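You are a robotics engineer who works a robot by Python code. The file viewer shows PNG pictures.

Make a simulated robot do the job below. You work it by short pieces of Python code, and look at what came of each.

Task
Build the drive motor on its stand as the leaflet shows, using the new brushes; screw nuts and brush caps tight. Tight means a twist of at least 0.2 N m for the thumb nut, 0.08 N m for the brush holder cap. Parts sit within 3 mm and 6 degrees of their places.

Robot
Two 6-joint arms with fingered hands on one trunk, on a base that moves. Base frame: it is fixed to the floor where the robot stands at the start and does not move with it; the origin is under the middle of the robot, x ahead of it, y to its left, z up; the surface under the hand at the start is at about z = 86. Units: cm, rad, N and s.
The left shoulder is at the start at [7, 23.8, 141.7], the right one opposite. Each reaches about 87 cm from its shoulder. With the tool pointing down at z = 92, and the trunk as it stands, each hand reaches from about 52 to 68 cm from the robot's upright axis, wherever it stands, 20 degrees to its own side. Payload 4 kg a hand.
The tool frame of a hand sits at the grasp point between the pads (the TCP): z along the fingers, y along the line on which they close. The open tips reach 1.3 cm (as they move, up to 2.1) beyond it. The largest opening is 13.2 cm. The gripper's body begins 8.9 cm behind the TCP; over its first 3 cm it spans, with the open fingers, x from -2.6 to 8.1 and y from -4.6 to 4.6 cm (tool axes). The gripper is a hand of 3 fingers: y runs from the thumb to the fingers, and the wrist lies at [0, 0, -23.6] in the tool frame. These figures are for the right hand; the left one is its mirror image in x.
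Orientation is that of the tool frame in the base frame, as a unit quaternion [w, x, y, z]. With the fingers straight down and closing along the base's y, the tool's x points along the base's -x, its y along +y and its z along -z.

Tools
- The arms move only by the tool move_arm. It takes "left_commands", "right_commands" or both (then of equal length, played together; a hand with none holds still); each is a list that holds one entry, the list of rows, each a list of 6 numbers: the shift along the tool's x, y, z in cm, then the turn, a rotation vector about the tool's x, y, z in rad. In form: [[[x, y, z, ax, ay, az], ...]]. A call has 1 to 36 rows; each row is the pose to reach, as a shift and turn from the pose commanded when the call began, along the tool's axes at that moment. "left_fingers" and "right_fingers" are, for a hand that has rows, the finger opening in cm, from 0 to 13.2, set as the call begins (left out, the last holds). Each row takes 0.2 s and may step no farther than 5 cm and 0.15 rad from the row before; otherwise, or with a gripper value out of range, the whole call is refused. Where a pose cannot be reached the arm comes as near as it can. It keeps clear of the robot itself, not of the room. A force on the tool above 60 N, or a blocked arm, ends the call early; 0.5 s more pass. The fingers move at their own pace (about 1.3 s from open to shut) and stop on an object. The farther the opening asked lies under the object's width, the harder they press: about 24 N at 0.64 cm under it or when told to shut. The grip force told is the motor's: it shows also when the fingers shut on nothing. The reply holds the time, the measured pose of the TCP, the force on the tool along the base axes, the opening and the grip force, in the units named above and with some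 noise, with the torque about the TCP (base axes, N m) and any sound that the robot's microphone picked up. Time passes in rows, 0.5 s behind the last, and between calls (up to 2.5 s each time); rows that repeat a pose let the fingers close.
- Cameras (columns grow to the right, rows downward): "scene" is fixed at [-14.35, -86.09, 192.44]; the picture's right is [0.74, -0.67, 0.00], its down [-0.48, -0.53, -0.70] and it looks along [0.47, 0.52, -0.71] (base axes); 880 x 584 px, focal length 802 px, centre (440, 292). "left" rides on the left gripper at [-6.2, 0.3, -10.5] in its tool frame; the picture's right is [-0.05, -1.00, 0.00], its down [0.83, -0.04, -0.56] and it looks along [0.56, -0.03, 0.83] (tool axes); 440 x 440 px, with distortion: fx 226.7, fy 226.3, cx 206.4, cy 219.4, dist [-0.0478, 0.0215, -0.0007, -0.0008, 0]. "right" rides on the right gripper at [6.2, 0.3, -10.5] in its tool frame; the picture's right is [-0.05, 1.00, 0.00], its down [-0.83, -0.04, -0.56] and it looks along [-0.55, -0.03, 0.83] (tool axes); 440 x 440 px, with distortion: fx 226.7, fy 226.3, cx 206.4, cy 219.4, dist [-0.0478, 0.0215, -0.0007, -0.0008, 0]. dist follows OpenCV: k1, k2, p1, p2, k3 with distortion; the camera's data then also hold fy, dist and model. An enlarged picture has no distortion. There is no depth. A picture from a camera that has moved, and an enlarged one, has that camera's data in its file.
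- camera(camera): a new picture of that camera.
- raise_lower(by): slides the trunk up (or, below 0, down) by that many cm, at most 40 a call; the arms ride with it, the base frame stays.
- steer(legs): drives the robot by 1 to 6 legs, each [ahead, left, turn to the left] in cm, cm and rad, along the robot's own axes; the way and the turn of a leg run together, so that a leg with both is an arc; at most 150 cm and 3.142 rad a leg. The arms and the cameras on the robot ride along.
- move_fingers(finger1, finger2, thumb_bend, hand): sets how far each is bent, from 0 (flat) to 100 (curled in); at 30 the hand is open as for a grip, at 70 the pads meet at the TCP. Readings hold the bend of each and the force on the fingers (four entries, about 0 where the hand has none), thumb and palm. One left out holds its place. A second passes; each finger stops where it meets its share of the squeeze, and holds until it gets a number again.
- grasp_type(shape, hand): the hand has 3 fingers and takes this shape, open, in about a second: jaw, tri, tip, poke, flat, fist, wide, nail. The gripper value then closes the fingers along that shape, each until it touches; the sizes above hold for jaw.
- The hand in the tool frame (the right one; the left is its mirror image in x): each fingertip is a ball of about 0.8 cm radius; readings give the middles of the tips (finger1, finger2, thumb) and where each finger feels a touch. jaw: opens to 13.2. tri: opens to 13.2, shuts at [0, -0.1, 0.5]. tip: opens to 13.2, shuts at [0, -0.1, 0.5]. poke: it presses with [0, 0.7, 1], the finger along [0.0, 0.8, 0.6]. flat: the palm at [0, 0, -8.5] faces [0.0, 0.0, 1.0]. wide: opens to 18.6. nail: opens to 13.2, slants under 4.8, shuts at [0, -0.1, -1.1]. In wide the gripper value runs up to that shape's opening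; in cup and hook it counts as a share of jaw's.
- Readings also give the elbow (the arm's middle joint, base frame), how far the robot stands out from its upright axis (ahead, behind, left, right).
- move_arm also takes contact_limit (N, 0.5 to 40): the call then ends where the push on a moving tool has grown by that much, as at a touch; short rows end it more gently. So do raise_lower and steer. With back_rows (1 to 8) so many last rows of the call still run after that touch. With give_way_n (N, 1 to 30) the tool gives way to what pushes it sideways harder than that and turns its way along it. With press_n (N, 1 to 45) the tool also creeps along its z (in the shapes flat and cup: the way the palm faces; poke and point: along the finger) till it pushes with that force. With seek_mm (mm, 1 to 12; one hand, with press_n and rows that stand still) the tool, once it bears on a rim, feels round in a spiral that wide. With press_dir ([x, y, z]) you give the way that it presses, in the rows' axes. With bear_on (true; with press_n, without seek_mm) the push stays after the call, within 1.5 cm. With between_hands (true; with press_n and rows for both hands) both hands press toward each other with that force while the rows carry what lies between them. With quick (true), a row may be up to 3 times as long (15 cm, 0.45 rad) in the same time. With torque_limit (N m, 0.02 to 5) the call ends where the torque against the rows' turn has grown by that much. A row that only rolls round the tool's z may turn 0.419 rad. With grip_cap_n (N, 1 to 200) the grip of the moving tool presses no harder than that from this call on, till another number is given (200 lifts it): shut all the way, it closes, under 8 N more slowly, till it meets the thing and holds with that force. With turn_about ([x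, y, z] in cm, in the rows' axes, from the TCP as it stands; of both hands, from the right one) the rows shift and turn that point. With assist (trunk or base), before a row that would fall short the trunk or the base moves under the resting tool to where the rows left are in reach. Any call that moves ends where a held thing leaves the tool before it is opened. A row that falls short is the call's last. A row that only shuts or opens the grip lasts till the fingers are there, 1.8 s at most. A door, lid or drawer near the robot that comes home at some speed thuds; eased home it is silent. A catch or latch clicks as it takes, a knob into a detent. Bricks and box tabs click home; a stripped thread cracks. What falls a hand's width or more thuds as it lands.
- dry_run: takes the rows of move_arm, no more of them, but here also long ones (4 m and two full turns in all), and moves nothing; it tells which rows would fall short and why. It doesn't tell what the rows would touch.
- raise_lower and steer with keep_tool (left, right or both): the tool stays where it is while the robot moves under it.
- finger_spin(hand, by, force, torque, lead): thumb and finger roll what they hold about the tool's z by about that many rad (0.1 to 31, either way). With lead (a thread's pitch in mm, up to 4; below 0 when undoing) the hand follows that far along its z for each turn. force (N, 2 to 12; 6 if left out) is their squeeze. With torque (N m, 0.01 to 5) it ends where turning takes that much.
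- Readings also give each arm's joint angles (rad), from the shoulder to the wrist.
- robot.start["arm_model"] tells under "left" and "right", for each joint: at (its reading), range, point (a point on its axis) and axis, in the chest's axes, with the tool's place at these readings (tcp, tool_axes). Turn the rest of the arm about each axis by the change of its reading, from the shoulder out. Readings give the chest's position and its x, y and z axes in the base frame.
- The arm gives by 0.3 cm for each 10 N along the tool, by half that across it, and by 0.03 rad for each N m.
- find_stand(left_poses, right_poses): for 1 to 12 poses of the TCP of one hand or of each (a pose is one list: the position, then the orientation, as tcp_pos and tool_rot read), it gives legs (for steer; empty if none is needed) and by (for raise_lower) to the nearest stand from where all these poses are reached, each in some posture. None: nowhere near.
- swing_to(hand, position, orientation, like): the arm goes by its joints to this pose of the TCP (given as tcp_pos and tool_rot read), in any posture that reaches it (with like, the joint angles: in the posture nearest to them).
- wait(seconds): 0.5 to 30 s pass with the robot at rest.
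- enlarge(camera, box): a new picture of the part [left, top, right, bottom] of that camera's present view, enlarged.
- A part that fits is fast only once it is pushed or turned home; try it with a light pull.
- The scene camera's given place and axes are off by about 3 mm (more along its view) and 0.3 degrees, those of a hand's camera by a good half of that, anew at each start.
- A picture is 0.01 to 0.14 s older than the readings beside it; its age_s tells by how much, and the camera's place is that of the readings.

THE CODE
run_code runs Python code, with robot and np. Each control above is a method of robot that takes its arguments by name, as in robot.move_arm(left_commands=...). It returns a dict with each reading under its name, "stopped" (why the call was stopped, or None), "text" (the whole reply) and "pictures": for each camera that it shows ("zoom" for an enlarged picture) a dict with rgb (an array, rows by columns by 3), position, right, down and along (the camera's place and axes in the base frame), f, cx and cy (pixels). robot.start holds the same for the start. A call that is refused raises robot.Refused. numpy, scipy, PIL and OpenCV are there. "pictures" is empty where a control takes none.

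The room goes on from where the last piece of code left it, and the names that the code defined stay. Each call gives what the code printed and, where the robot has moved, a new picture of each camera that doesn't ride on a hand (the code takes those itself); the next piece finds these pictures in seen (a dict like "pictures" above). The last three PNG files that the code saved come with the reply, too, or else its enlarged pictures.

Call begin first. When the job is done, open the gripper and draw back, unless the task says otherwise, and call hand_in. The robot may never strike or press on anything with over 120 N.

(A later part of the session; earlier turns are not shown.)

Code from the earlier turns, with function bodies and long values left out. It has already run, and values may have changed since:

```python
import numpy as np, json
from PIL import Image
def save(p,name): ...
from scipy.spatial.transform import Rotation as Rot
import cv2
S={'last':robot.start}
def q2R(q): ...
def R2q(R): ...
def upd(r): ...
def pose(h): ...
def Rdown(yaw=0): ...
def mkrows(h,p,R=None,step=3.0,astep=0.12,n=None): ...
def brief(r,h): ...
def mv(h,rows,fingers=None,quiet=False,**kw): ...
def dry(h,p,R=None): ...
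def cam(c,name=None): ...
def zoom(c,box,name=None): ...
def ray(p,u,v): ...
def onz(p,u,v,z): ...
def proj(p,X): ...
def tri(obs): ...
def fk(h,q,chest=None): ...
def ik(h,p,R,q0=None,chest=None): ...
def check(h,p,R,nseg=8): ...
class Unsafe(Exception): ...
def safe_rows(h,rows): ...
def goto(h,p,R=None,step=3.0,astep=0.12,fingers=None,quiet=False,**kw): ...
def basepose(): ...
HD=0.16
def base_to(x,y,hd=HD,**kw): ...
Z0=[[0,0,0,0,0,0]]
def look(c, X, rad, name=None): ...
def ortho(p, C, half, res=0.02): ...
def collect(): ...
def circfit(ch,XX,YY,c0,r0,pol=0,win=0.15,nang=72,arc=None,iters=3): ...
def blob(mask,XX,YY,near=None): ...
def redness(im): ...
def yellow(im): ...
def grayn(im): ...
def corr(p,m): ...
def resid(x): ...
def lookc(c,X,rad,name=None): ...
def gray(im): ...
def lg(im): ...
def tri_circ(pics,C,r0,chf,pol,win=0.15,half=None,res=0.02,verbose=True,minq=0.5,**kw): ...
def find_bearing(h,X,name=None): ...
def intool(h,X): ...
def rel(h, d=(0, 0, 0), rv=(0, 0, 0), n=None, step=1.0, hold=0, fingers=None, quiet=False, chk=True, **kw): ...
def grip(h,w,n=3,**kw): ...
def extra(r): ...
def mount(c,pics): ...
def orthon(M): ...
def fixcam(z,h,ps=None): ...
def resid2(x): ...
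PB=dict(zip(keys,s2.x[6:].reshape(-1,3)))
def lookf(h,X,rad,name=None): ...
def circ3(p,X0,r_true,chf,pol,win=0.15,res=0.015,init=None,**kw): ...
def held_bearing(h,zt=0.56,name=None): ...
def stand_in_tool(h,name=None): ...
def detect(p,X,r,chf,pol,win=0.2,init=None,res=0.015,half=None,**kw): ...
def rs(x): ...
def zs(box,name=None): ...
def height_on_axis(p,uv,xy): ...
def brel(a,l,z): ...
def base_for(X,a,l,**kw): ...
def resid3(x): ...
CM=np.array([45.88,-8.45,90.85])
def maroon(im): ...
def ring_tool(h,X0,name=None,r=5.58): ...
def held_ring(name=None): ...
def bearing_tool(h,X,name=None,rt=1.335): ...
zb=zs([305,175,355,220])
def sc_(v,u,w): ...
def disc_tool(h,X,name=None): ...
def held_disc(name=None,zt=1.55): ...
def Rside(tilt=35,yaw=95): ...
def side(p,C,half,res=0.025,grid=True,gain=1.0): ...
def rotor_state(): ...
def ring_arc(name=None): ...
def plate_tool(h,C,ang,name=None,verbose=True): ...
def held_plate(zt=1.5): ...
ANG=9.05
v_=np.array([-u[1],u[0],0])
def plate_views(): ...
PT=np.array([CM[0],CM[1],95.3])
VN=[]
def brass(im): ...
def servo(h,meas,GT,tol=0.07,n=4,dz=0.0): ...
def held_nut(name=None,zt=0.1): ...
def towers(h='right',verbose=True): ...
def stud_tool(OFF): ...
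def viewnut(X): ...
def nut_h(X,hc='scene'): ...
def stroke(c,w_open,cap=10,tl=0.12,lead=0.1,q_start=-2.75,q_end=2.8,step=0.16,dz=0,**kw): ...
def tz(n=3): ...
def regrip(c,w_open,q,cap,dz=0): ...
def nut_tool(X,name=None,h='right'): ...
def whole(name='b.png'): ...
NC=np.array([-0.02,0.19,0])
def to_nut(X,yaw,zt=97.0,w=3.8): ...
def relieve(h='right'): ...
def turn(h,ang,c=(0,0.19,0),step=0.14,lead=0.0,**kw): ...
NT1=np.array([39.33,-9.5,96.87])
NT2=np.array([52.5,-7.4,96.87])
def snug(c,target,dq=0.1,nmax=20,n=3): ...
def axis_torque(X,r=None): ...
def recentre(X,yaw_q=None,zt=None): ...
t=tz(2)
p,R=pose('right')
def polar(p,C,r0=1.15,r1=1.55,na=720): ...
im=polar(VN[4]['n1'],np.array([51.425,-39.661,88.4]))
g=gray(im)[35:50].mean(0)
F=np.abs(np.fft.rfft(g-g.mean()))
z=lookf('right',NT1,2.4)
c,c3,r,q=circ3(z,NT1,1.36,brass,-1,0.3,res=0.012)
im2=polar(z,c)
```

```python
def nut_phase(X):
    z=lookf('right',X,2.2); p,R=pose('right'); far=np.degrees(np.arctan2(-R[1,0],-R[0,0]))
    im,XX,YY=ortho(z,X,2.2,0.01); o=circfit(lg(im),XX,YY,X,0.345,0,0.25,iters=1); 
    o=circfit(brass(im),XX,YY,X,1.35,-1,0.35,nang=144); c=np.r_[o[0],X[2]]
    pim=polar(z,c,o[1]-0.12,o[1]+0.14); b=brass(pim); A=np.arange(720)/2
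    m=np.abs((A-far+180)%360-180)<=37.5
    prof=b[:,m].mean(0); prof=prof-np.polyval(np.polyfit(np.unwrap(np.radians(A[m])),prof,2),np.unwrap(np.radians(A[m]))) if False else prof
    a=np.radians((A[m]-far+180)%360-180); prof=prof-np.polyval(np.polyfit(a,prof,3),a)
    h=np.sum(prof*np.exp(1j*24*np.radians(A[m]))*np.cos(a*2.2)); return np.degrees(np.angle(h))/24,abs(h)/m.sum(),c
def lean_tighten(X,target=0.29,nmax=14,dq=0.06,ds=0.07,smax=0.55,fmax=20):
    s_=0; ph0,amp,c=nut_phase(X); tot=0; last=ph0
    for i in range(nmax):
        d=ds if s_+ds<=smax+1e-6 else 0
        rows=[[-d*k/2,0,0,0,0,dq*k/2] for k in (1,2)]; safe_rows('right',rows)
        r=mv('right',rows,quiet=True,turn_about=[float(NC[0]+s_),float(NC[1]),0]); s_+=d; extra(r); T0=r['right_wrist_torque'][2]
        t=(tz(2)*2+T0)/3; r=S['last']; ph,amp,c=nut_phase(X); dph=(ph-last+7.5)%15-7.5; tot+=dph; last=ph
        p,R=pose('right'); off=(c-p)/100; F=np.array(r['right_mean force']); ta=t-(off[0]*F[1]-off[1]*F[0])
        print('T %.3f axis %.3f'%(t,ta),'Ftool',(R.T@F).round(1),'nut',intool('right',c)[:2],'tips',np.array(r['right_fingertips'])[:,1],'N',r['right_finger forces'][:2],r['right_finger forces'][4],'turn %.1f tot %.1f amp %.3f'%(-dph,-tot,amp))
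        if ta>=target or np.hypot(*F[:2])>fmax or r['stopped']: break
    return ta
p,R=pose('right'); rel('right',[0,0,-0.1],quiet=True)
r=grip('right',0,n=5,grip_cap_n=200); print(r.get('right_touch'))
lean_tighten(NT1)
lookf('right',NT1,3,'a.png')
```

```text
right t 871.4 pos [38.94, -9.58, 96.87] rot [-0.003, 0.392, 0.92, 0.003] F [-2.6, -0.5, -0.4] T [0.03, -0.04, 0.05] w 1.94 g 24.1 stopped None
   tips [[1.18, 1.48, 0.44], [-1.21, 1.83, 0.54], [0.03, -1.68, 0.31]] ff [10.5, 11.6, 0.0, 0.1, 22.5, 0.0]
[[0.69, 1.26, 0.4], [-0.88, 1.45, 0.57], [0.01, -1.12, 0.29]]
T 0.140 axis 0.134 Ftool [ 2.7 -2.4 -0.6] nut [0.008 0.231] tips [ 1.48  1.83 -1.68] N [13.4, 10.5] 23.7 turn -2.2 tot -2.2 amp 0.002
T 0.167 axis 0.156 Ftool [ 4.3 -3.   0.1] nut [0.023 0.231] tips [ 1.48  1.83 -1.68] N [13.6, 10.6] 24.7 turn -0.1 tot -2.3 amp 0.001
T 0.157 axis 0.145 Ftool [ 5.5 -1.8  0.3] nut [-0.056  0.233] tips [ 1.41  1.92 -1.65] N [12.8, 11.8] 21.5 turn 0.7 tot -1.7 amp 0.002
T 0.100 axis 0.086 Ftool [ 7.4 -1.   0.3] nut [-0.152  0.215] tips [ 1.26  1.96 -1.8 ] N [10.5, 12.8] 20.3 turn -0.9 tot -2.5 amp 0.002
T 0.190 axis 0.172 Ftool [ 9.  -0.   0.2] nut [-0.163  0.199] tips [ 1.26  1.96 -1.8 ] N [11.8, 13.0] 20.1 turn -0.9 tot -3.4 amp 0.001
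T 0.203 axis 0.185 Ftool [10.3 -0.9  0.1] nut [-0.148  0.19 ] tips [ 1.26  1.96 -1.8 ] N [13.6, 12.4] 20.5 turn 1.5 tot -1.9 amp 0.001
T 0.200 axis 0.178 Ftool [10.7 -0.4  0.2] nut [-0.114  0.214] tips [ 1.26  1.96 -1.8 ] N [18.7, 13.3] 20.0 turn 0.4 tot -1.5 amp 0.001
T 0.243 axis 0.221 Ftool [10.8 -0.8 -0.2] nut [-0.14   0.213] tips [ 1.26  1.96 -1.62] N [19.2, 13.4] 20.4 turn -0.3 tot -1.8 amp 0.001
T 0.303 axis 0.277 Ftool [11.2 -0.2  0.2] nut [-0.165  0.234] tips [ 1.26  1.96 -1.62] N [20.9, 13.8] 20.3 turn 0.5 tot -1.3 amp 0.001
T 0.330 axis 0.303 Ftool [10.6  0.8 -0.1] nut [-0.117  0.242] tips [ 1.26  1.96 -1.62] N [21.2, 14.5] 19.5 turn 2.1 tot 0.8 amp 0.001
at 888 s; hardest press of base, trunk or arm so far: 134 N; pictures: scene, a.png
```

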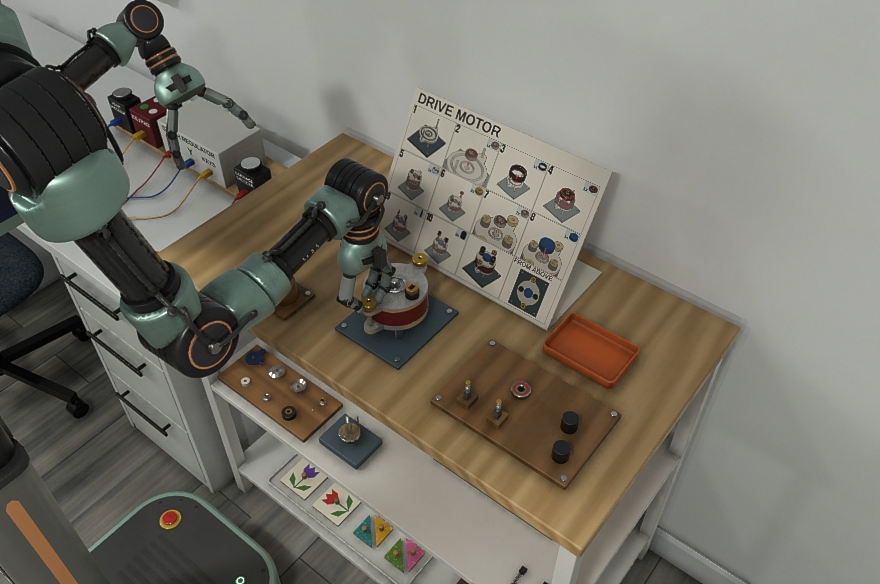

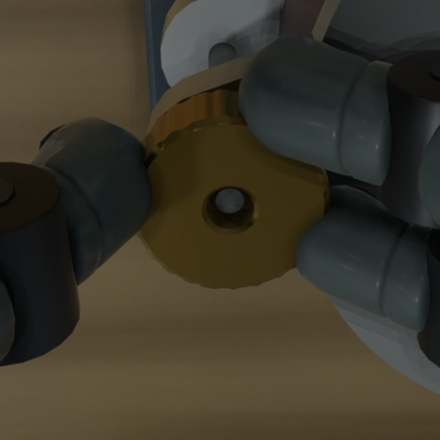

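```python
grip('right',4.2)
to_nut(NT2,-20,zt=96.95,w=4.0)
r=grip('right',0,n=5,grip_cap_n=200); print(r.get('right_touch'))
lean_tighten(NT2,target=0.285,nmax=18)
lookf('right',NT2,3,'a.png')
```

```text
right t 890.7 pos [39.03, -9.28, 96.85] rot [-0.005, 0.632, 0.775, 0.004] F [-0.2, 0.0, 0.1] T [-0.02, -0.03, 0.01] w 4.2 g 0.1 stopped None
   tips [[1.28, 2.88, 0.48], [-1.13, 2.85, 0.61], [0.01, -3.01, 0.39]] ff [0.1, 0.0, 0.0, 0.1, 0.0, 0.1]
nut [52.514 -7.432 96.87 ] [0.004 0.331 3.651] by size [0.023 0.33  3.607] r 1.364 q 0.92
nut [52.425 -7.347 96.87 ] [0.074 0.266 3.391] by size [0.019 0.266 3.518] r 1.348 q 0.92
nut [52.371 -7.319 96.87 ] [-0.085  0.108  3.64 ] by size [-0.057  0.109  3.576] r 1.366 q 0.89
nut [52.38  -7.316 96.87 ] [-0.096  0.109  3.62 ] by size [-0.073  0.109  3.568] r 1.365 q 0.90
nut [52.395 -7.328 96.87 ] [0.038 0.24  0.791] by size [-0.039  0.24   0.933] r 1.343 q 0.85
nut [52.418 -7.317 96.87 ] [0.032 0.264 0.791] by size [-0.036  0.265  0.918] r 1.345 q 0.85
nut [52.354 -7.326 96.87 ] [-0.011  0.134  0.67 ] by size [-0.125  0.132  0.877] r 1.335 q 0.85
right t 902.2 pos [52.27, -7.53, 96.96] rot [-0.001, 0.172, 0.985, 0.001] F [-0.2, -0.2, -0.3] T [0.0, -0.01, -0.02] w 3.98 g 0.0 stopped None
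right t 904.3 pos [52.28, -7.5, 96.96] rot [-0.001, 0.172, 0.985, 0.002] F [-0.7, -0.3, 0.1] T [0.07, 0.02, 0.0] w 1.87 g 19.6 stopped None
   tips [[1.21, 1.38, 0.59], [-1.21, 1.73, 0.52], [0.03, -1.83, 0.38]] ff [7.8, 9.9, 0.0, 0.0, 16.8, 0.0]
[[0.79, 1.02, 0.53], [-1.02, 1.27, 0.46], [0.01, -1.22, 0.39]]
T 0.027 axis 0.023 Ftool [ 3.   0.1 -0. ] nut [0.005 0.113] tips [ 1.38  1.73 -1.83] N [10.7, 13.1] 21.3 turn 0.9 tot 0.9 amp 0.001
T 0.060 axis 0.055 Ftool [4.1 0.6 0.1] nut [-0.024  0.109] tips [ 1.29  1.73 -1.83] N [12.1, 13.8] 21.0 turn -0.2 tot 0.7 amp 0.001
T 0.087 axis 0.082 Ftool [4.6 0.8 0.3] nut [0.027 0.105] tips [ 1.29  1.73 -1.83] N [13.1, 13.5] 20.7 turn 0.4 tot 1.1 amp 0.001
T 0.150 axis 0.144 Ftool [ 6.1 -0.2 -0.1] nut [-0.035  0.104] tips [ 1.29  1.73 -1.83] N [15.5, 14.7] 21.4 turn -0.1 tot 1.0 amp 0.001
T 0.193 axis 0.187 Ftool [ 6.3 -0.4 -0.5] nut [-0.055  0.108] tips [ 1.15  1.73 -1.83] N [16.6, 14.7] 21.8 turn 0.6 tot 1.6 amp 0.001
T 0.263 axis 0.254 Ftool [ 7.8 -0.1 -0.7] nut [-0.008  0.115] tips [ 1.23  1.73 -1.77] N [17.3, 15.2] 20.8 turn -0.4 tot 1.2 amp 0.001
T 0.313 axis 0.303 Ftool [ 9.  -0.5 -0.6] nut [-0.039  0.118] tips [ 1.23  1.73 -1.79] N [19.1, 15.5] 21.9 turn 1.6 tot 2.8 amp 0.002
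at 917 s; hardest press of base, trunk or arm so far: 134 N; pictures: scene, a.png
```

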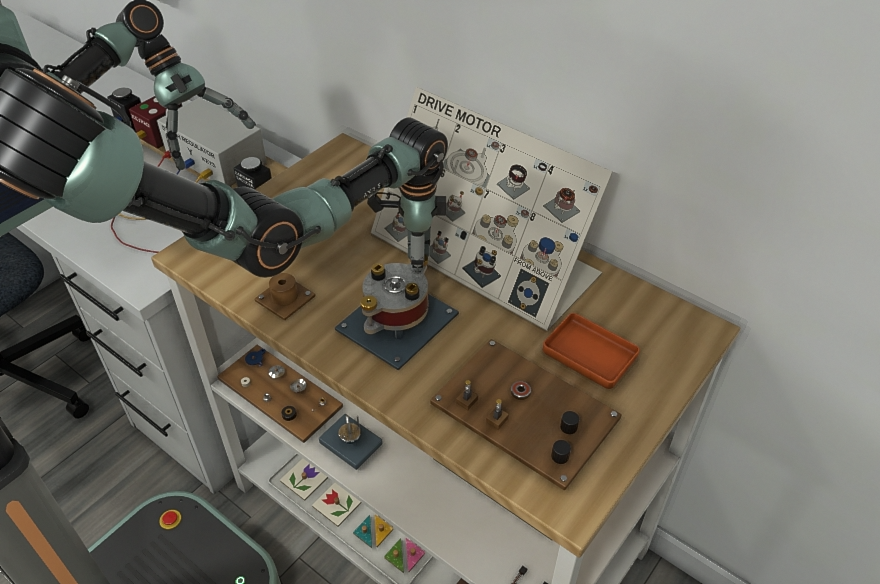

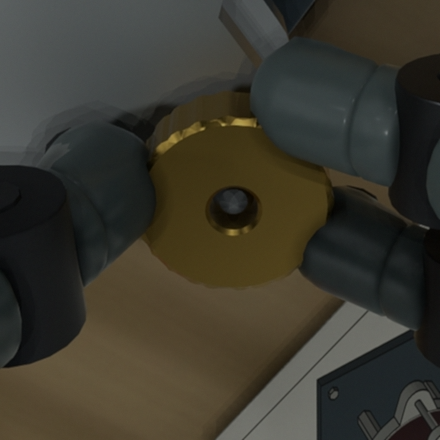

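```python
grip('right',4.2); rel('right',[0,0,4.5],step=0.8,quiet=True)
YB=ANG-90
goto('right',[CM[0],CM[1],101.5],Rdown(YB),step=1.5,quiet=True); upd(robot.wait(seconds=0.5))
SH=np.array([CM[0],CM[1],96.5])
tw=towers(); tm=(tw[0][0]+tw[1][0])/2
z=lookf('right',PT,2.6,'a.png'); c,c3,r,q=circ3(z,SH,0.5,lg,0,0.2,res=0.008); print('shaft',c,r,q,'off',c-tm); OFFS=c-tm
Image.fromarray(np.hstack([ortho(z,PT,2.3,0.008)[0],ortho(z,SH,2.3,0.008)[0]])).save('a.png')
whole('c.png')
goto('right',[CM[0]-1,CM[1]-3,102.5],Rdown(9),quiet=True)
base_for(PB['b2'],52,-28)
GT=np.array([0,0.12,0]); B2=PB['b2'].copy()
goto('right',B2-Rdown(9)@GT+[0,0,3.5],Rdown(9),step=1.5,fingers=4.4); upd(robot.wait(seconds=0.5))
servo('right',lambda:bearing_tool('right',B2,rt=1.315),GT)
p,R=pose('right'); r=rel('right',[0,0,89.4-p[2]],step=0.25,contact_limit=2.5)
servo('right',lambda:bearing_tool('right',B2,rt=1.315),GT)
r=rel('right',[0,0,-1.1],step=0.08,contact_limit=2.5); print(r.get('right_touch'))
bearing_tool('right',B2,rt=1.315)
```

```text
right t 919.4 pos [52.34, -7.18, 96.92] rot [-0.01, 0.36, 0.933, 0.004] F [-0.4, 0.5, 0.1] T [-0.02, -0.03, 0.02] w 4.21 g 0.0 stopped None
   tips [[1.1, 2.89, 0.47], [-1.13, 2.94, 0.49], [-0.03, -3.05, 0.4]] ff [0.0, 0.0, 0.0, 0.1, 0.0, 0.0]
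tower [45.174 -4.717 97.27 ] [3.766 0.129 4.15 ] 1.052 0.94
tower [ 46.383 -12.15   97.27 ] [-3.765  0.171  4.131] 1.048 0.96
shaft [45.795 -8.367 96.5  ] 0.5902293620592244 0.9571428571428572 off [ 0.016  0.067 -0.77 ]
base [ -5.7   -15.98    0.164] [-6.34, -15.58, 0.165] stopped None L [43.01, 8.36, 106.0] R [49.14, -37.47, 102.42]
right t 930.7 pos [50.15, -34.72, 91.71] rot [-0.001, -0.079, 0.997, -0.001] F [1.0, -0.4, -0.3] T [0.0, -0.04, 0.03] w 4.35 g 0.0 stopped None
bearing [ 50.069 -34.916  88.175] [ 0.068 -0.16   3.565] by size [ 0.116 -0.157  3.455] r 1.325 q 1.00
bearing [ 50.152 -34.947  88.175] [0.051 0.137 3.465] by size [0.056 0.137 3.453] r 1.316 q 1.00
right t 933.9 pos [50.2, -35.1, 89.45] rot [-0.001, -0.079, 0.997, -0.001] F [0.2, 0.2, 0.3] T [0.01, 0.01, -0.01] w 4.35 g 0.1 stopped None
bearing [ 50.145 -35.034  88.175] [0.041 0.076 1.275] by size [0.05  0.076 1.258] r 1.317 q 1.00
right t 937.1 pos [50.01, -34.98, 88.68] rot [-0.001, -0.079, 0.997, 0.0] F [-0.4, -0.2, 0.7] T [-0.01, 0.02, 0.01] w 4.41 g 0.0 stopped stopped in row 13 (right hand): the force on the tool changed by as much as was asked; the commanded pose now lies on the row's line, as far along as the tool got
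   | stopped in row 13 (right hand): the force on the tool changed by as much as was asked; the commanded pose now lies on the row's line, as far along as the tool got
None
bearing [ 49.961 -34.877  88.175] [0.031 0.109 0.505] by size [0.026 0.109 0.514] r 1.314 q 1.00
at 937 s; hardest press of base, trunk or arm so far: 134 N; pictures: scene, a.png, c.png
```

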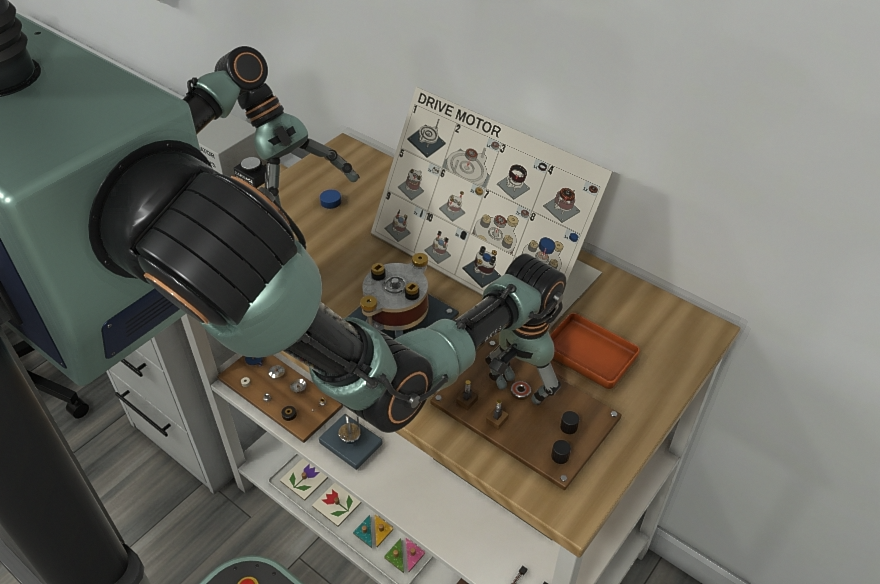

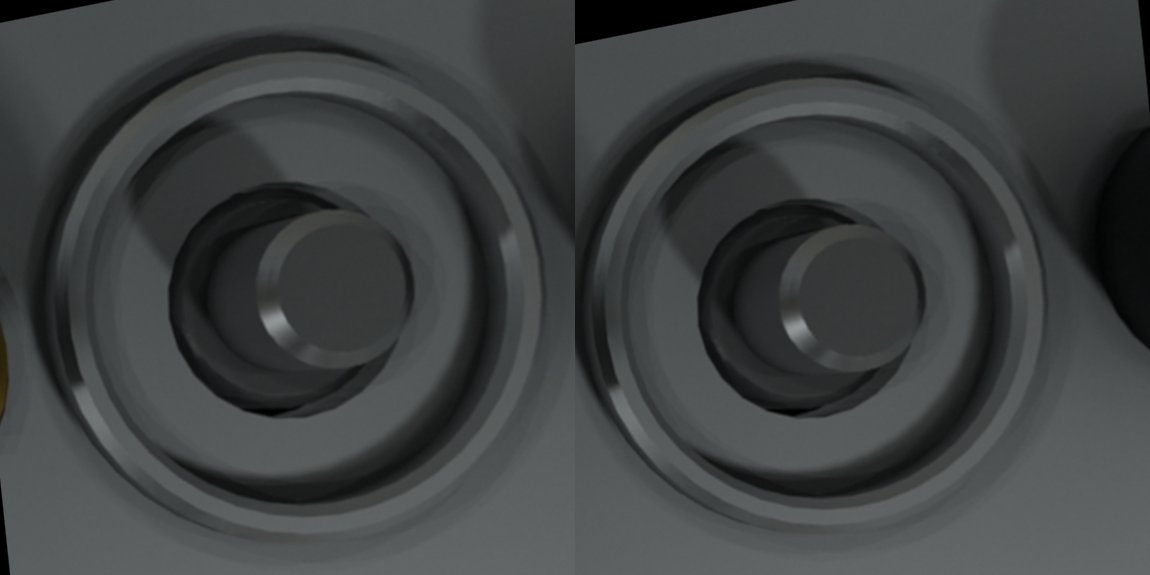

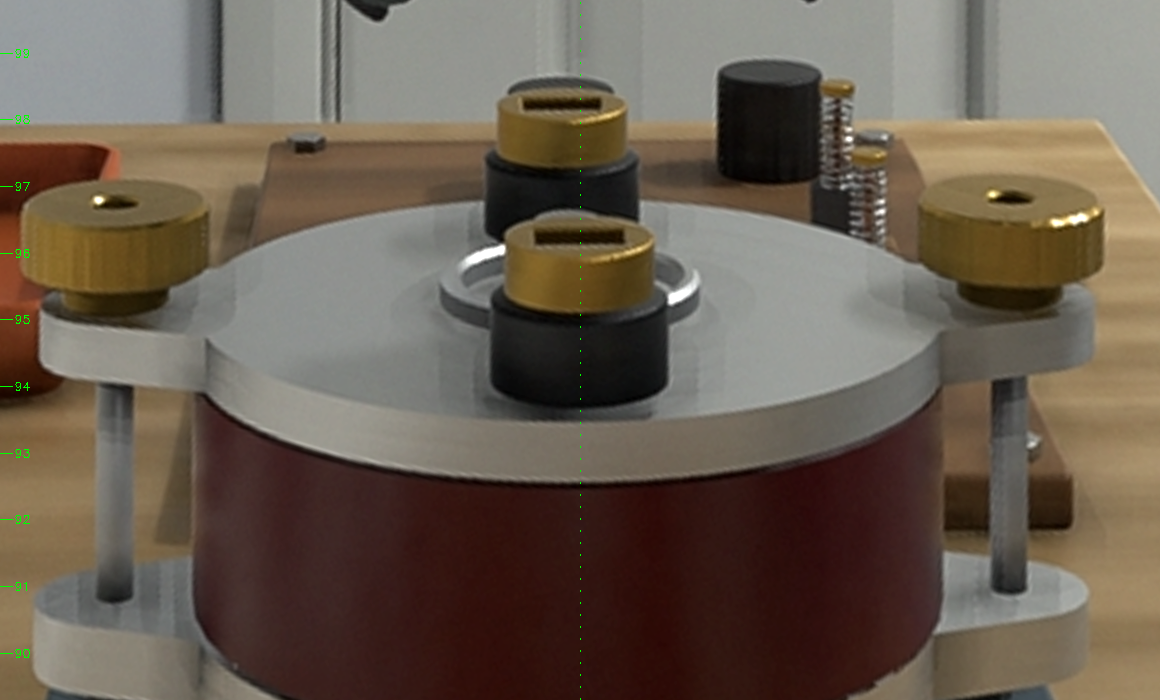

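```python
OFFS=np.array([0.025,-0.005,-0.77])
r=grip('right',0,n=4,grip_cap_n=7); print(r.get('right_touch'))
r=rel('right',[0,0,3],step=0.4); print(r['right_fingertips'],r['right_finger forces'],r.get('right_touch'))
hb=held_bearing('right',0.55)
p,R=pose('right'); rel('right',[0,0,102-p[2]],step=1.2,quiet=True)
goto('right',[48,-35,102],Rdown(YB),step=1.2,astep=0.1,quiet=True)
base_for(CM,52,-27)
hb=held_bearing('right',0.55); hb[2]=0
goto('right',np.r_[(CM-Rdown(YB)@hb)[:2],100],Rdown(YB),step=0.8); upd(robot.wait(seconds=0.5))
servo('right',lambda:stud_tool(OFFS),hb,tol=0.05)
p,R=pose('right'); r=rel('right',[0,0,98.5-p[2]],step=0.3,contact_limit=2.5)
servo('right',lambda:stud_tool(OFFS),hb,tol=0.05)
held_bearing('right',0.55,'a.png'); whole('c.png'); zs([365,255,425,310],'b.png')
```

```text
right t 938.8 pos [50.01, -34.97, 88.69] rot [0.0, -0.079, 0.997, -0.001] F [-0.1, -0.1, 0.9] T [0.05, -0.03, 0.04] w 2.49 g 7.0 stopped None
   tips [[1.23, 1.99, 0.56], [-1.17, 2.12, 0.52], [-0.03, -2.06, 0.42]] ff [2.8, 4.0, 0.1, 0.0, 5.6, 0.0]
[[0.73, 1.57, 0.53], [-0.87, 1.59, 0.7], [-0.04, -1.4, 0.47]]
right t 940.7 pos [50.1, -35.25, 91.72] rot [0.0, -0.079, 0.997, -0.001] F [-0.7, -0.1, -0.1] T [0.02, 0.03, -0.01] w 2.52 g 6.7 stopped None
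[[1.23, 1.99, 0.56], [-1.17, 2.12, 0.52], [-0.03, -2.06, 0.42]] [2.8, 3.2, 0.0, 0.0, 5.5, 0.0] [[0.75, 1.54, 0.56], [-0.91, 1.5, 0.68], [-0.02, -1.33, 0.61]]
held bearing: plane [0.008 0.19  0.55 ] by size [-0.112  0.19   0.766] 1.2994853952126662 0.9583333333333334
base [-9.8   10.38   0.164] [-10.54, 10.01, 0.163] stopped None L [38.97, 34.63, 105.84] R [44.12, -8.82, 102.11]
held bearing: plane [-0.017  0.187  0.55 ] by size [-0.007  0.187  0.532] 1.3271577110696688 1.0
right t 950.0 pos [45.51, -8.71, 99.89] rot [-0.002, 0.648, 0.762, 0.002] F [-0.3, -0.5, -0.5] T [0.01, 0.0, 0.02] w 2.66 g 7.0 stopped None
stud in tool [0.124 0.268 3.421] [(np.float64(1.042), 1.0), (np.float64(1.039), 0.87)]
stud in tool [0.059 0.226 3.331] [(np.float64(1.047), 0.96), (np.float64(1.045), 0.85)]
stud in tool [-0.093  0.134  3.41 ] [(np.float64(1.049), 0.94), (np.float64(1.048), 0.88)]
stud in tool [-0.096  0.133  3.41 ] [(np.float64(1.048), 0.97), (np.float64(1.048), 0.9)]
right t 953.7 pos [45.66, -8.64, 98.7] rot [-0.001, 0.648, 0.761, 0.002] F [-0.1, 0.2, -1.3] T [-0.01, 0.0, 0.03] w 2.66 g 7.1 stopped None
stud in tool [0.071 0.195 2.201] [(np.float64(1.045), 0.96), (np.float64(1.044), 0.92)]
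stud in tool [0.076 0.199 2.181] [(np.float64(1.046), 0.99), (np.float64(1.044), 0.87)]
stud in tool [0.047 0.168 2.101] [(np.float64(1.041), 0.94), (np.float64(1.037), 0.91)]
stud in tool [-0.063  0.102  2.12 ] [(np.float64(1.043), 0.99), (np.float64(1.042), 0.9)]
held bearing: plane [-0.014  0.186  0.55 ] by size [-0.019  0.186  0.559] 1.3240148385831023 1.0
at 955 s; hardest press of base, trunk or arm so far: 134 N; pictures: scene, a.png, c.png, b.png
```

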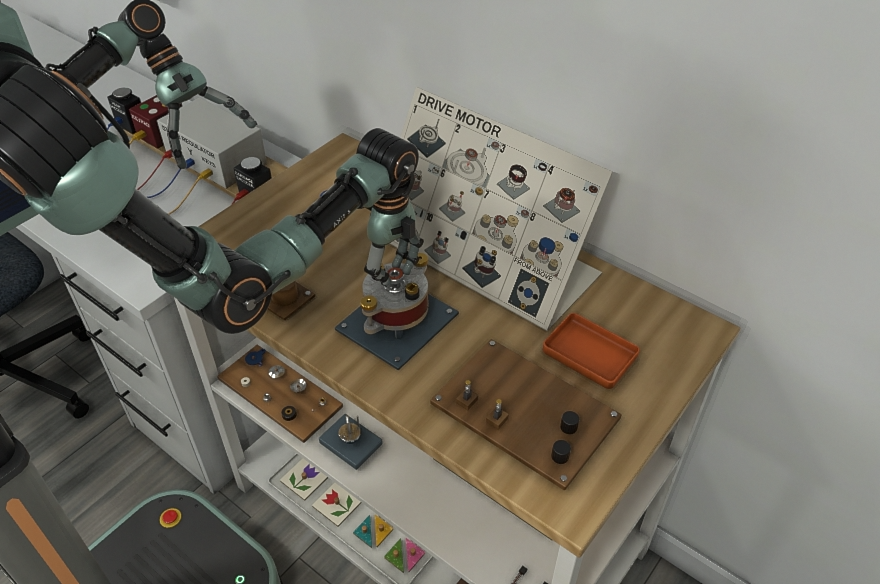

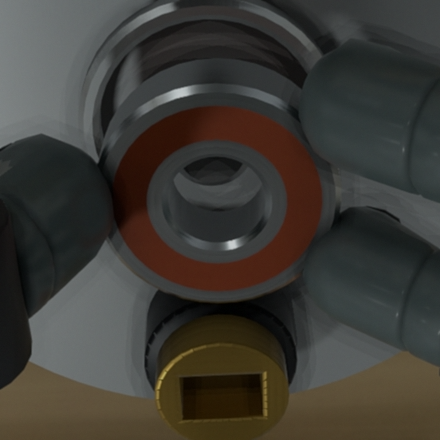

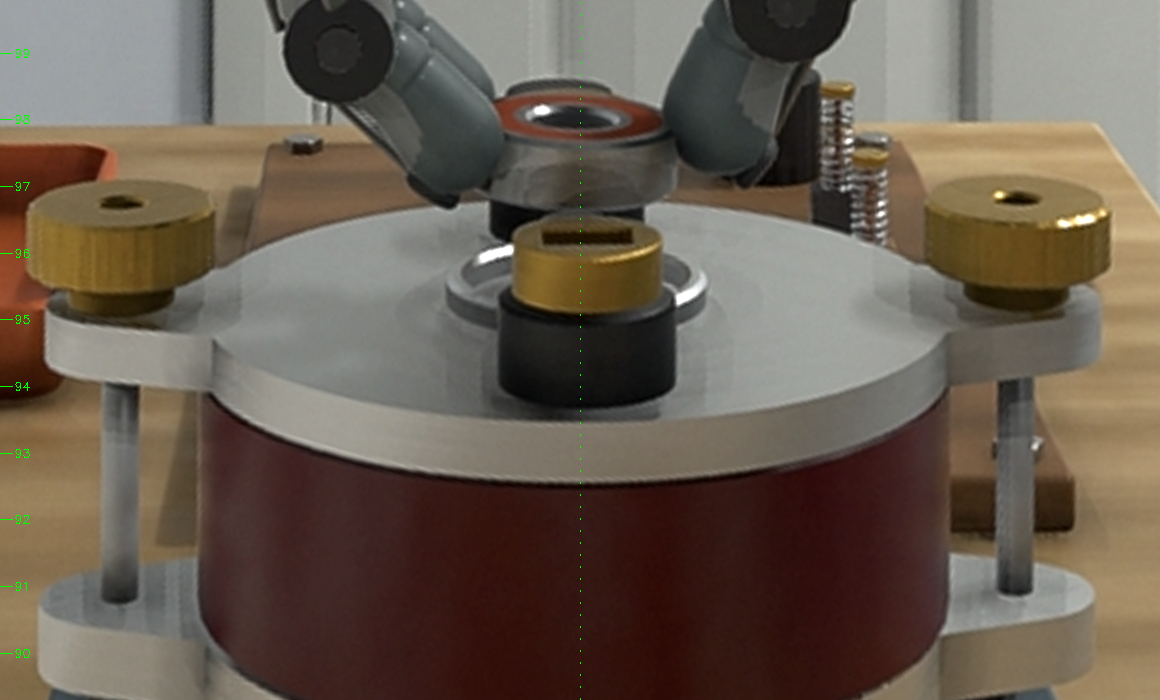

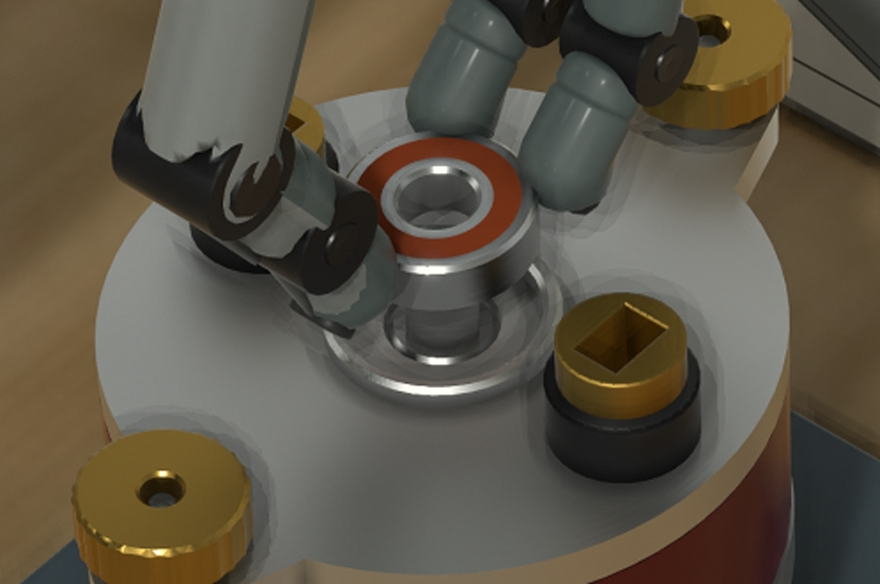

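```python
a,b=stud_tool(OFFS); d=a-hb; p,R=pose('right'); rel('right',R@np.array([d[0],d[1],0])*0.7+[0,0,-0.15]); stud_tool(OFFS)
r=rel('right',[0,0,-1.7],step=0.08,contact_limit=2.5); print(r['right_fingertips'],r.get('right_touch'))
stud_tool(OFFS); held_bearing('right',0.55,'a.png'); whole('c.png'); zs([365,255,425,310],'b.png')
```

```text
stud in tool [-0.072  0.132  2.11 ] [(np.float64(1.044), 0.97), (np.float64(1.041), 0.88)]
right t 955.9 pos [45.65, -8.51, 98.43] rot [-0.001, 0.648, 0.761, 0.002] F [-0.3, 0.8, 0.2] T [-0.01, 0.0, 0.0] w 2.66 g 6.9 stopped None
stud in tool [-0.028  0.274  1.93 ] [(np.float64(1.043), 0.97), (np.float64(1.04), 0.85)]
right t 960.4 pos [45.74, -8.51, 97.16] rot [0.0, 0.648, 0.761, 0.003] F [0.6, -0.5, 1.8] T [-0.01, -0.02, 0.02] w 1.95 g 6.8 stopped stopped in row 20 (right hand): the force on the tool changed by as much as was asked; the commanded pose now lies on the row's line, as far along as the tool got
   | stopped in row 20 (right hand): the force on the tool changed by as much as was asked; the commanded pose now lies on the row's line, as far along as the tool got
[[1.14, 1.66, 0.44], [-1.21, 1.64, 0.55], [-0.04, -1.42, 0.15]] [[0.65, 1.54, 1.21], [-0.74, 1.59, 1.32], [-0.1, -1.46, 0.99]]
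stud in tool [0.    0.196 0.661] [(np.float64(1.036), 0.96), (np.float64(1.029), 0.82)]
held bearing: plane [0.155 0.128 0.551] by size [-0.051  0.124  0.932] 1.2805726821998196 0.8571428571428571
at 960 s; hardest press of base, trunk or arm so far: 134 N; pictures: scene, a.png, c.png, b.png
```

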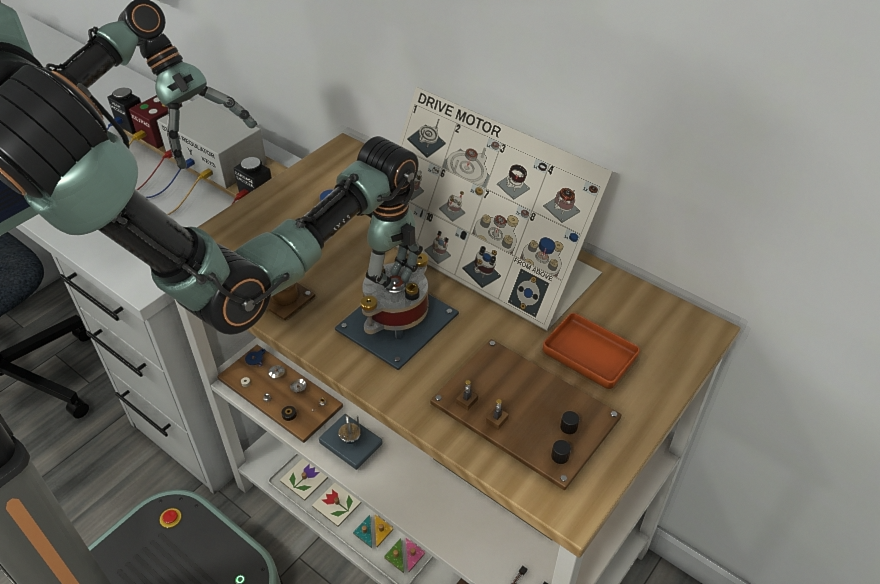

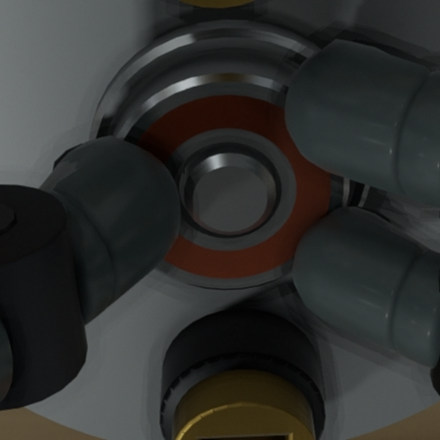

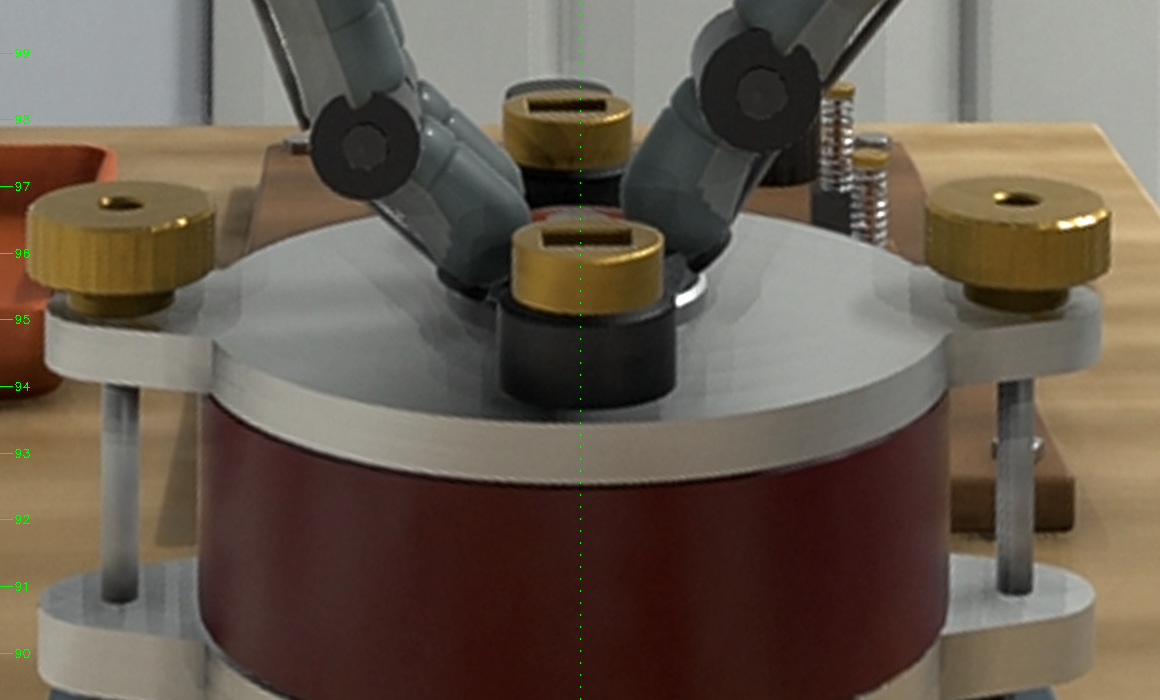

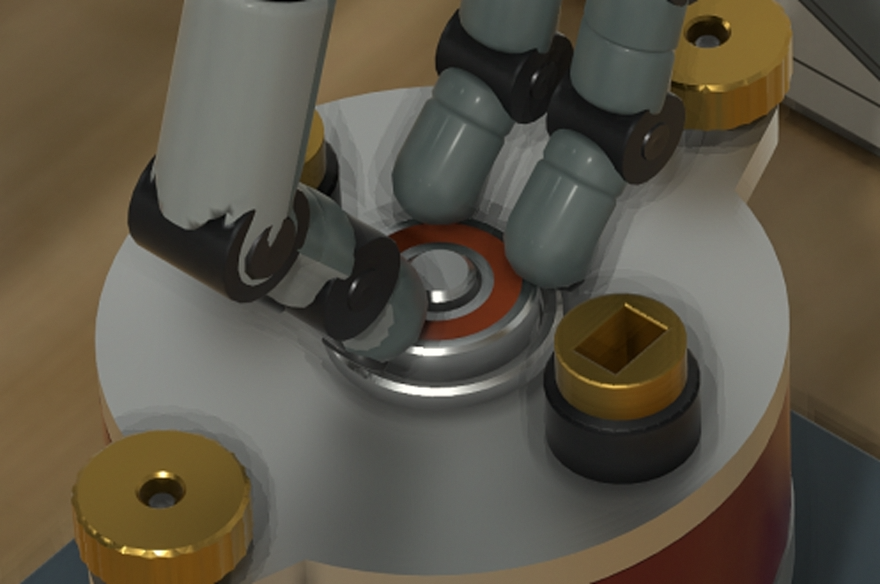

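```python
r=mv('right',Z0*8,press_n=10); print(r.get('right_touch'))
rel('right',[0,0,0.5],quiet=True); grip('right',3.8); rel('right',[0,0,4.5],step=0.8,quiet=True)
z=zs([365,255,425,310],'b.png'); PC=np.array([45.8,-8.44,95.3])
uv,o=detect(z,PC+[0,0,1],1.32,redness,-1,init=lambda im:redness(im)>0.2,half=1.9); print('bearing',height_on_axis(z,uv,PC),o)
for sg in (1,-1):
    X=PC+sg*3.8*v_+[0,0,2]; uv,o=detect(z,X,1.05,yellow,-1,0.2); print('tower',height_on_axis(z,uv,X),o)
lookf('right',PC,3,'a.png')
BC=onz(zb,*(np.array(np.shape(zb['rgb'])[1::-1])/2),87.5); save(zb,'c.png'); print(zb['rgb'].shape)
```

```text
right t 962.5 pos [45.63, -8.29, 97.2] rot [0.0, 0.648, 0.761, 0.003] F [0.3, 0.5, 3.5] T [0.0, 0.06, 0.0] w 1.8 g 6.9 stopped None
[[0.88, 1.31, 1.24], [-0.85, 1.58, 1.35], [0.07, -1.35, 0.88]]
right t 964.5 pos [45.6, -8.49, 97.1] rot [-0.002, 0.649, 0.761, 0.003] F [0.2, -0.1, -0.3] T [0.0, -0.03, 0.0] w 3.78 g 0.2 stopped None
   tips [[1.21, 2.65, 0.48], [-1.21, 2.71, 0.5], [-0.04, -2.85, 0.42]] ff [0.0, 0.0, 0.0, 0.1, 0.0, 0.1]
bearing [45.827 -8.461 96.199] (array([45.764, -8.542]), np.float64(1.3351762833455971), 1.0)
tower [45.222 -4.702 97.261] (array([45.198, -4.735]), np.float64(1.062164323174464), 0.7704918032786885)
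tower [ 46.45  -12.235  97.251] (array([ 46.419, -12.273]), np.float64(1.0143723326761858), 0.8939393939393939)
(584, 880, 3)
at 966 s; hardest press of base, trunk or arm so far: 134 N; pictures: scene, b.png, a.png, c.png
```

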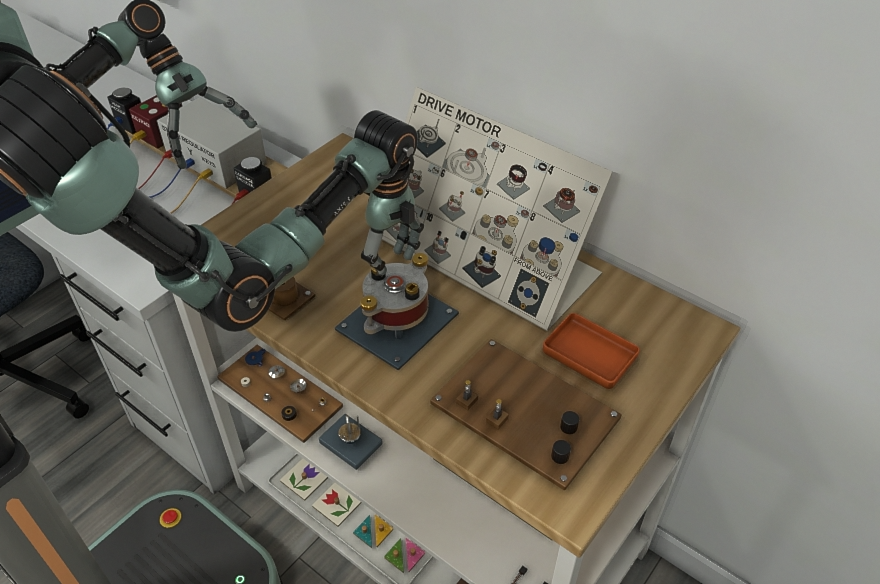

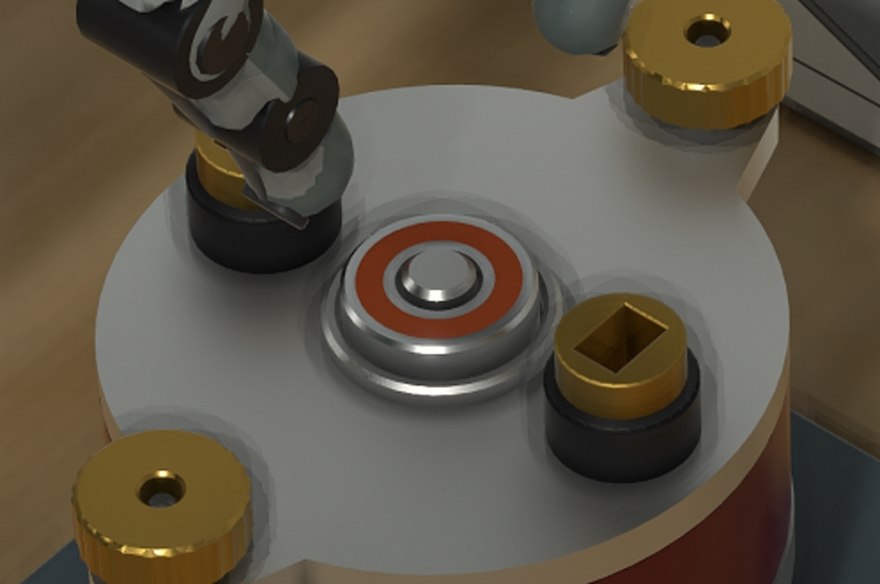

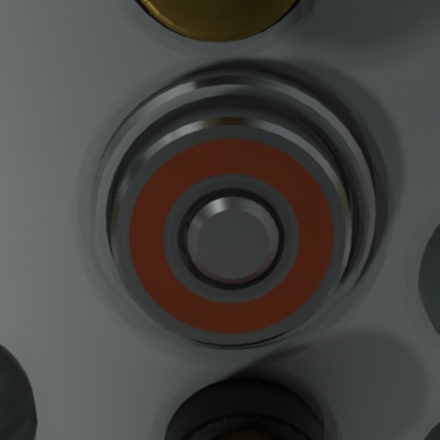

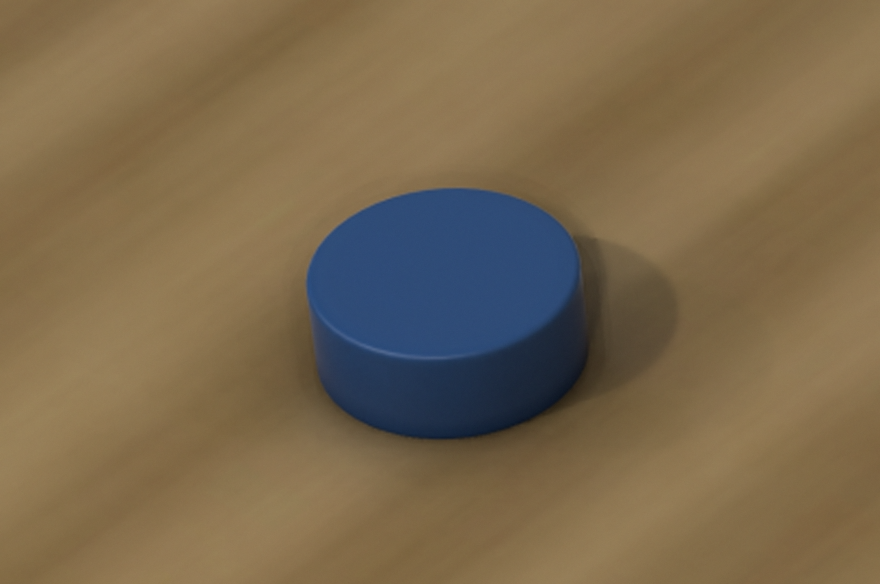

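```python
BC=onz(zb,444,271,87.6); print(BC, 'dia',273*np.linalg.norm(BC-zb['position'])/zb['f'], 'base',height_on_axis(zb,(452,351),BC))
hy=np.array([-np.sin(HD),np.cos(HD),0])
def Rfwd(t,yaw=9): return Rot.from_rotvec(-hy*np.radians(t)).as_matrix()@Rdown(yaw)
for P,t in (([52,-34,116],25),([52,-34,118],35),([50,-36,116],30)):
    c=check('right',brel(*P),Rfwd(t)); print(P,t,c[-1],max(x[1] for x in c))
ch=np.array(S['last']['chest position'])
for dz in (11,13,15):
  for al in (61,62.5,64):
    print(dz,al,[ (ik('left',brel(al,26,z),Rdown(-171),[0.5,0.05,0,1.1,0.05,-1.6,-1.5],chest=ch-[0,0,dz])) for z in (87.4,95)])
```

```text
[57.456 26.858 87.6  ] dia 4.445867949995039 base [57.433 26.872 85.965]
[52, -34, 116] 25 (array([ 0.193,  0.522,  0.   ,  2.031,  0.512, -1.73 , -1.337]), 5.799379674517416e-11) 5.799379674517416e-11
[52, -34, 118] 35 (array([ 0.072,  0.646,  0.   ,  2.155,  0.543, -1.521, -1.225]), 3.295826631892188e-14) 1.5596112278536225e-10
[50, -36, 116] 30 (array([ 0.02 ,  0.761,  0.   ,  2.129,  0.649, -1.498, -1.189]), 4.4929916222778936e-13) 8.949036978277477e-11
11 61 [(array([ 0.704,  0.038,  0.   ,  0.828,  0.028, -1.533, -1.603]), 4.3040609422244454e-14), (array([ 0.7  ,  0.042,  0.   ,  1.075,  0.032, -1.776, -1.598]), 4.830610548186663e-12)]
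11 62.5 [(array([ 0.789,  0.036,  0.   ,  0.677,  0.024, -1.467, -1.606]), 3.2372058294126174e-11), (array([ 0.763,  0.04 ,  0.   ,  0.966,  0.028, -1.729, -1.601]), 1.0827376307072698e-14)]
11 64 [(array([ 0.913,  0.034,  0.   ,  0.449,  0.02 , -1.362, -1.609]), 3.2778588538461266e-14), (array([ 0.834,  0.038,  0.   ,  0.838,  0.024, -1.673, -1.603]), 2.0057422932759253e-14)]
13 61 [(array([ 0.694,  0.039,  0.   ,  0.908,  0.029, -1.603, -1.602]), 3.028772237419363e-11), (array([ 0.711,  0.043,  0.   ,  1.12 ,  0.033, -1.831, -1.597]), 4.819415454231473e-12)]
13 62.5 [(array([ 0.77 ,  0.037,  0.   ,  0.775,  0.025, -1.546, -1.604]), 8.11568295693584e-14), (array([ 0.77 ,  0.041,  0.   ,  1.015,  0.029, -1.786, -1.6  ]), 2.2224008336391293e-14)]
13 64 [(array([ 0.866,  0.035,  0.   ,  0.601,  0.022, -1.468, -1.607]), 3.8671502456254197e-14), (array([ 0.837,  0.039,  0.   ,  0.895,  0.025, -1.733, -1.602]), 7.716640852396956e-14)]
15 61 [(array([ 0.691,  0.04 ,  0.   ,  0.976,  0.03 , -1.668, -1.6  ]), 8.267387514369989e-13), (array([ 0.725,  0.044,  0.   ,  1.159,  0.033, -1.885, -1.597]), 2.9043298793623356e-12)]
15 62.5 [(array([ 0.761,  0.038,  0.   ,  0.854,  0.026, -1.616, -1.603]), 3.06181802117091e-14), (array([ 0.783,  0.042,  0.   ,  1.057,  0.029, -1.84 , -1.599]), 6.766447800299712e-15)]
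15 64 [(array([ 0.845,  0.036,  0.   ,  0.705,  0.023, -1.55 , -1.605]), 1.703530239165892e-11), (array([ 0.846,  0.04 ,  0.   ,  0.942,  0.025, -1.789, -1.602]), 1.0098611162665411e-13)]
at 966 s; hardest press of base, trunk or arm so far: 134 N; pictures: none, as the robot has not moved
```

```python
rel('right',[0,0,3],quiet=True)
goto('right',brel(52,-32,106),Rdown(9),quiet=True)
goto('right',brel(52,-34,117),Rfwd(30))
goto('left',brel(54,27,106),Rdown(20),step=2.5,quiet=True)
goto('left',brel(58,27,106),Rdown(-80),astep=0.14,quiet=True)
goto('left',brel(61,27,106),Rdown(-171),astep=0.14)
base_for(BC,65.2,27)
r=upd(robot.raise_lower(by=-14)); brief(r,'left'); brief(r,'right'); extra(r); print(r['right_elbow'],r['chest position'])
upd(robot.grasp_type(shape='tip',hand='left')); grip('left',5.8,n=5)
cam('left','a.png')
```

```text
right t 972.1 pos [47.24, -14.95, 116.95] rot [0.26, -0.08, 0.962, 0.022] F [0.0, 0.5, 0.4] T [0.0, -0.03, 0.02] w 3.78 g 0.1 stopped None
left t 980.4 pos [46.09, 46.76, 106.16] rot [0.0, 0.997, 0.079, -0.003] F [-1.3, 0.6, -0.1] T [0.0, 0.03, 0.02] w 12.94 g 0.0 stopped None
base [ -2.6   -10.16    0.164] [-2.55, -10.05, 0.161] stopped None L [53.27, 26.66, 106.1] R [54.32, -35.07, 116.89]
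left t 985.0 pos [53.1, 26.67, 92.15] rot [0.001, 0.997, 0.081, -0.001] F [0.1, 0.5, 0.8] T [-0.04, -0.01, 0.02] w 12.94 g 0.1 stopped None
right t 985.0 pos [54.39, -35.03, 103.0] rot [0.259, -0.081, 0.962, 0.022] F [0.1, -0.5, -0.9] T [-0.01, 0.01, -0.05] w 3.78 g 0.0 stopped None
[16.99, -48.75, 109.13] [-2.63, -10.05, 134.81]
left t 988.6 pos [53.09, 26.86, 92.12] rot [0.001, 0.997, 0.081, -0.001] F [-0.4, -0.1, -0.5] T [0.0, 0.0, -0.01] w 5.79 g 0.0 stopped None
   tips [[-1.26, 3.66, 0.56], [1.33, 3.77, 0.54], [0.02, -3.82, 0.28]] ff [0.0, 0.1, 0.0, 0.0, 0.0, 0.0]
at 989 s; hardest press of base, trunk or arm so far: 134 N; pictures: scene, a.png
```

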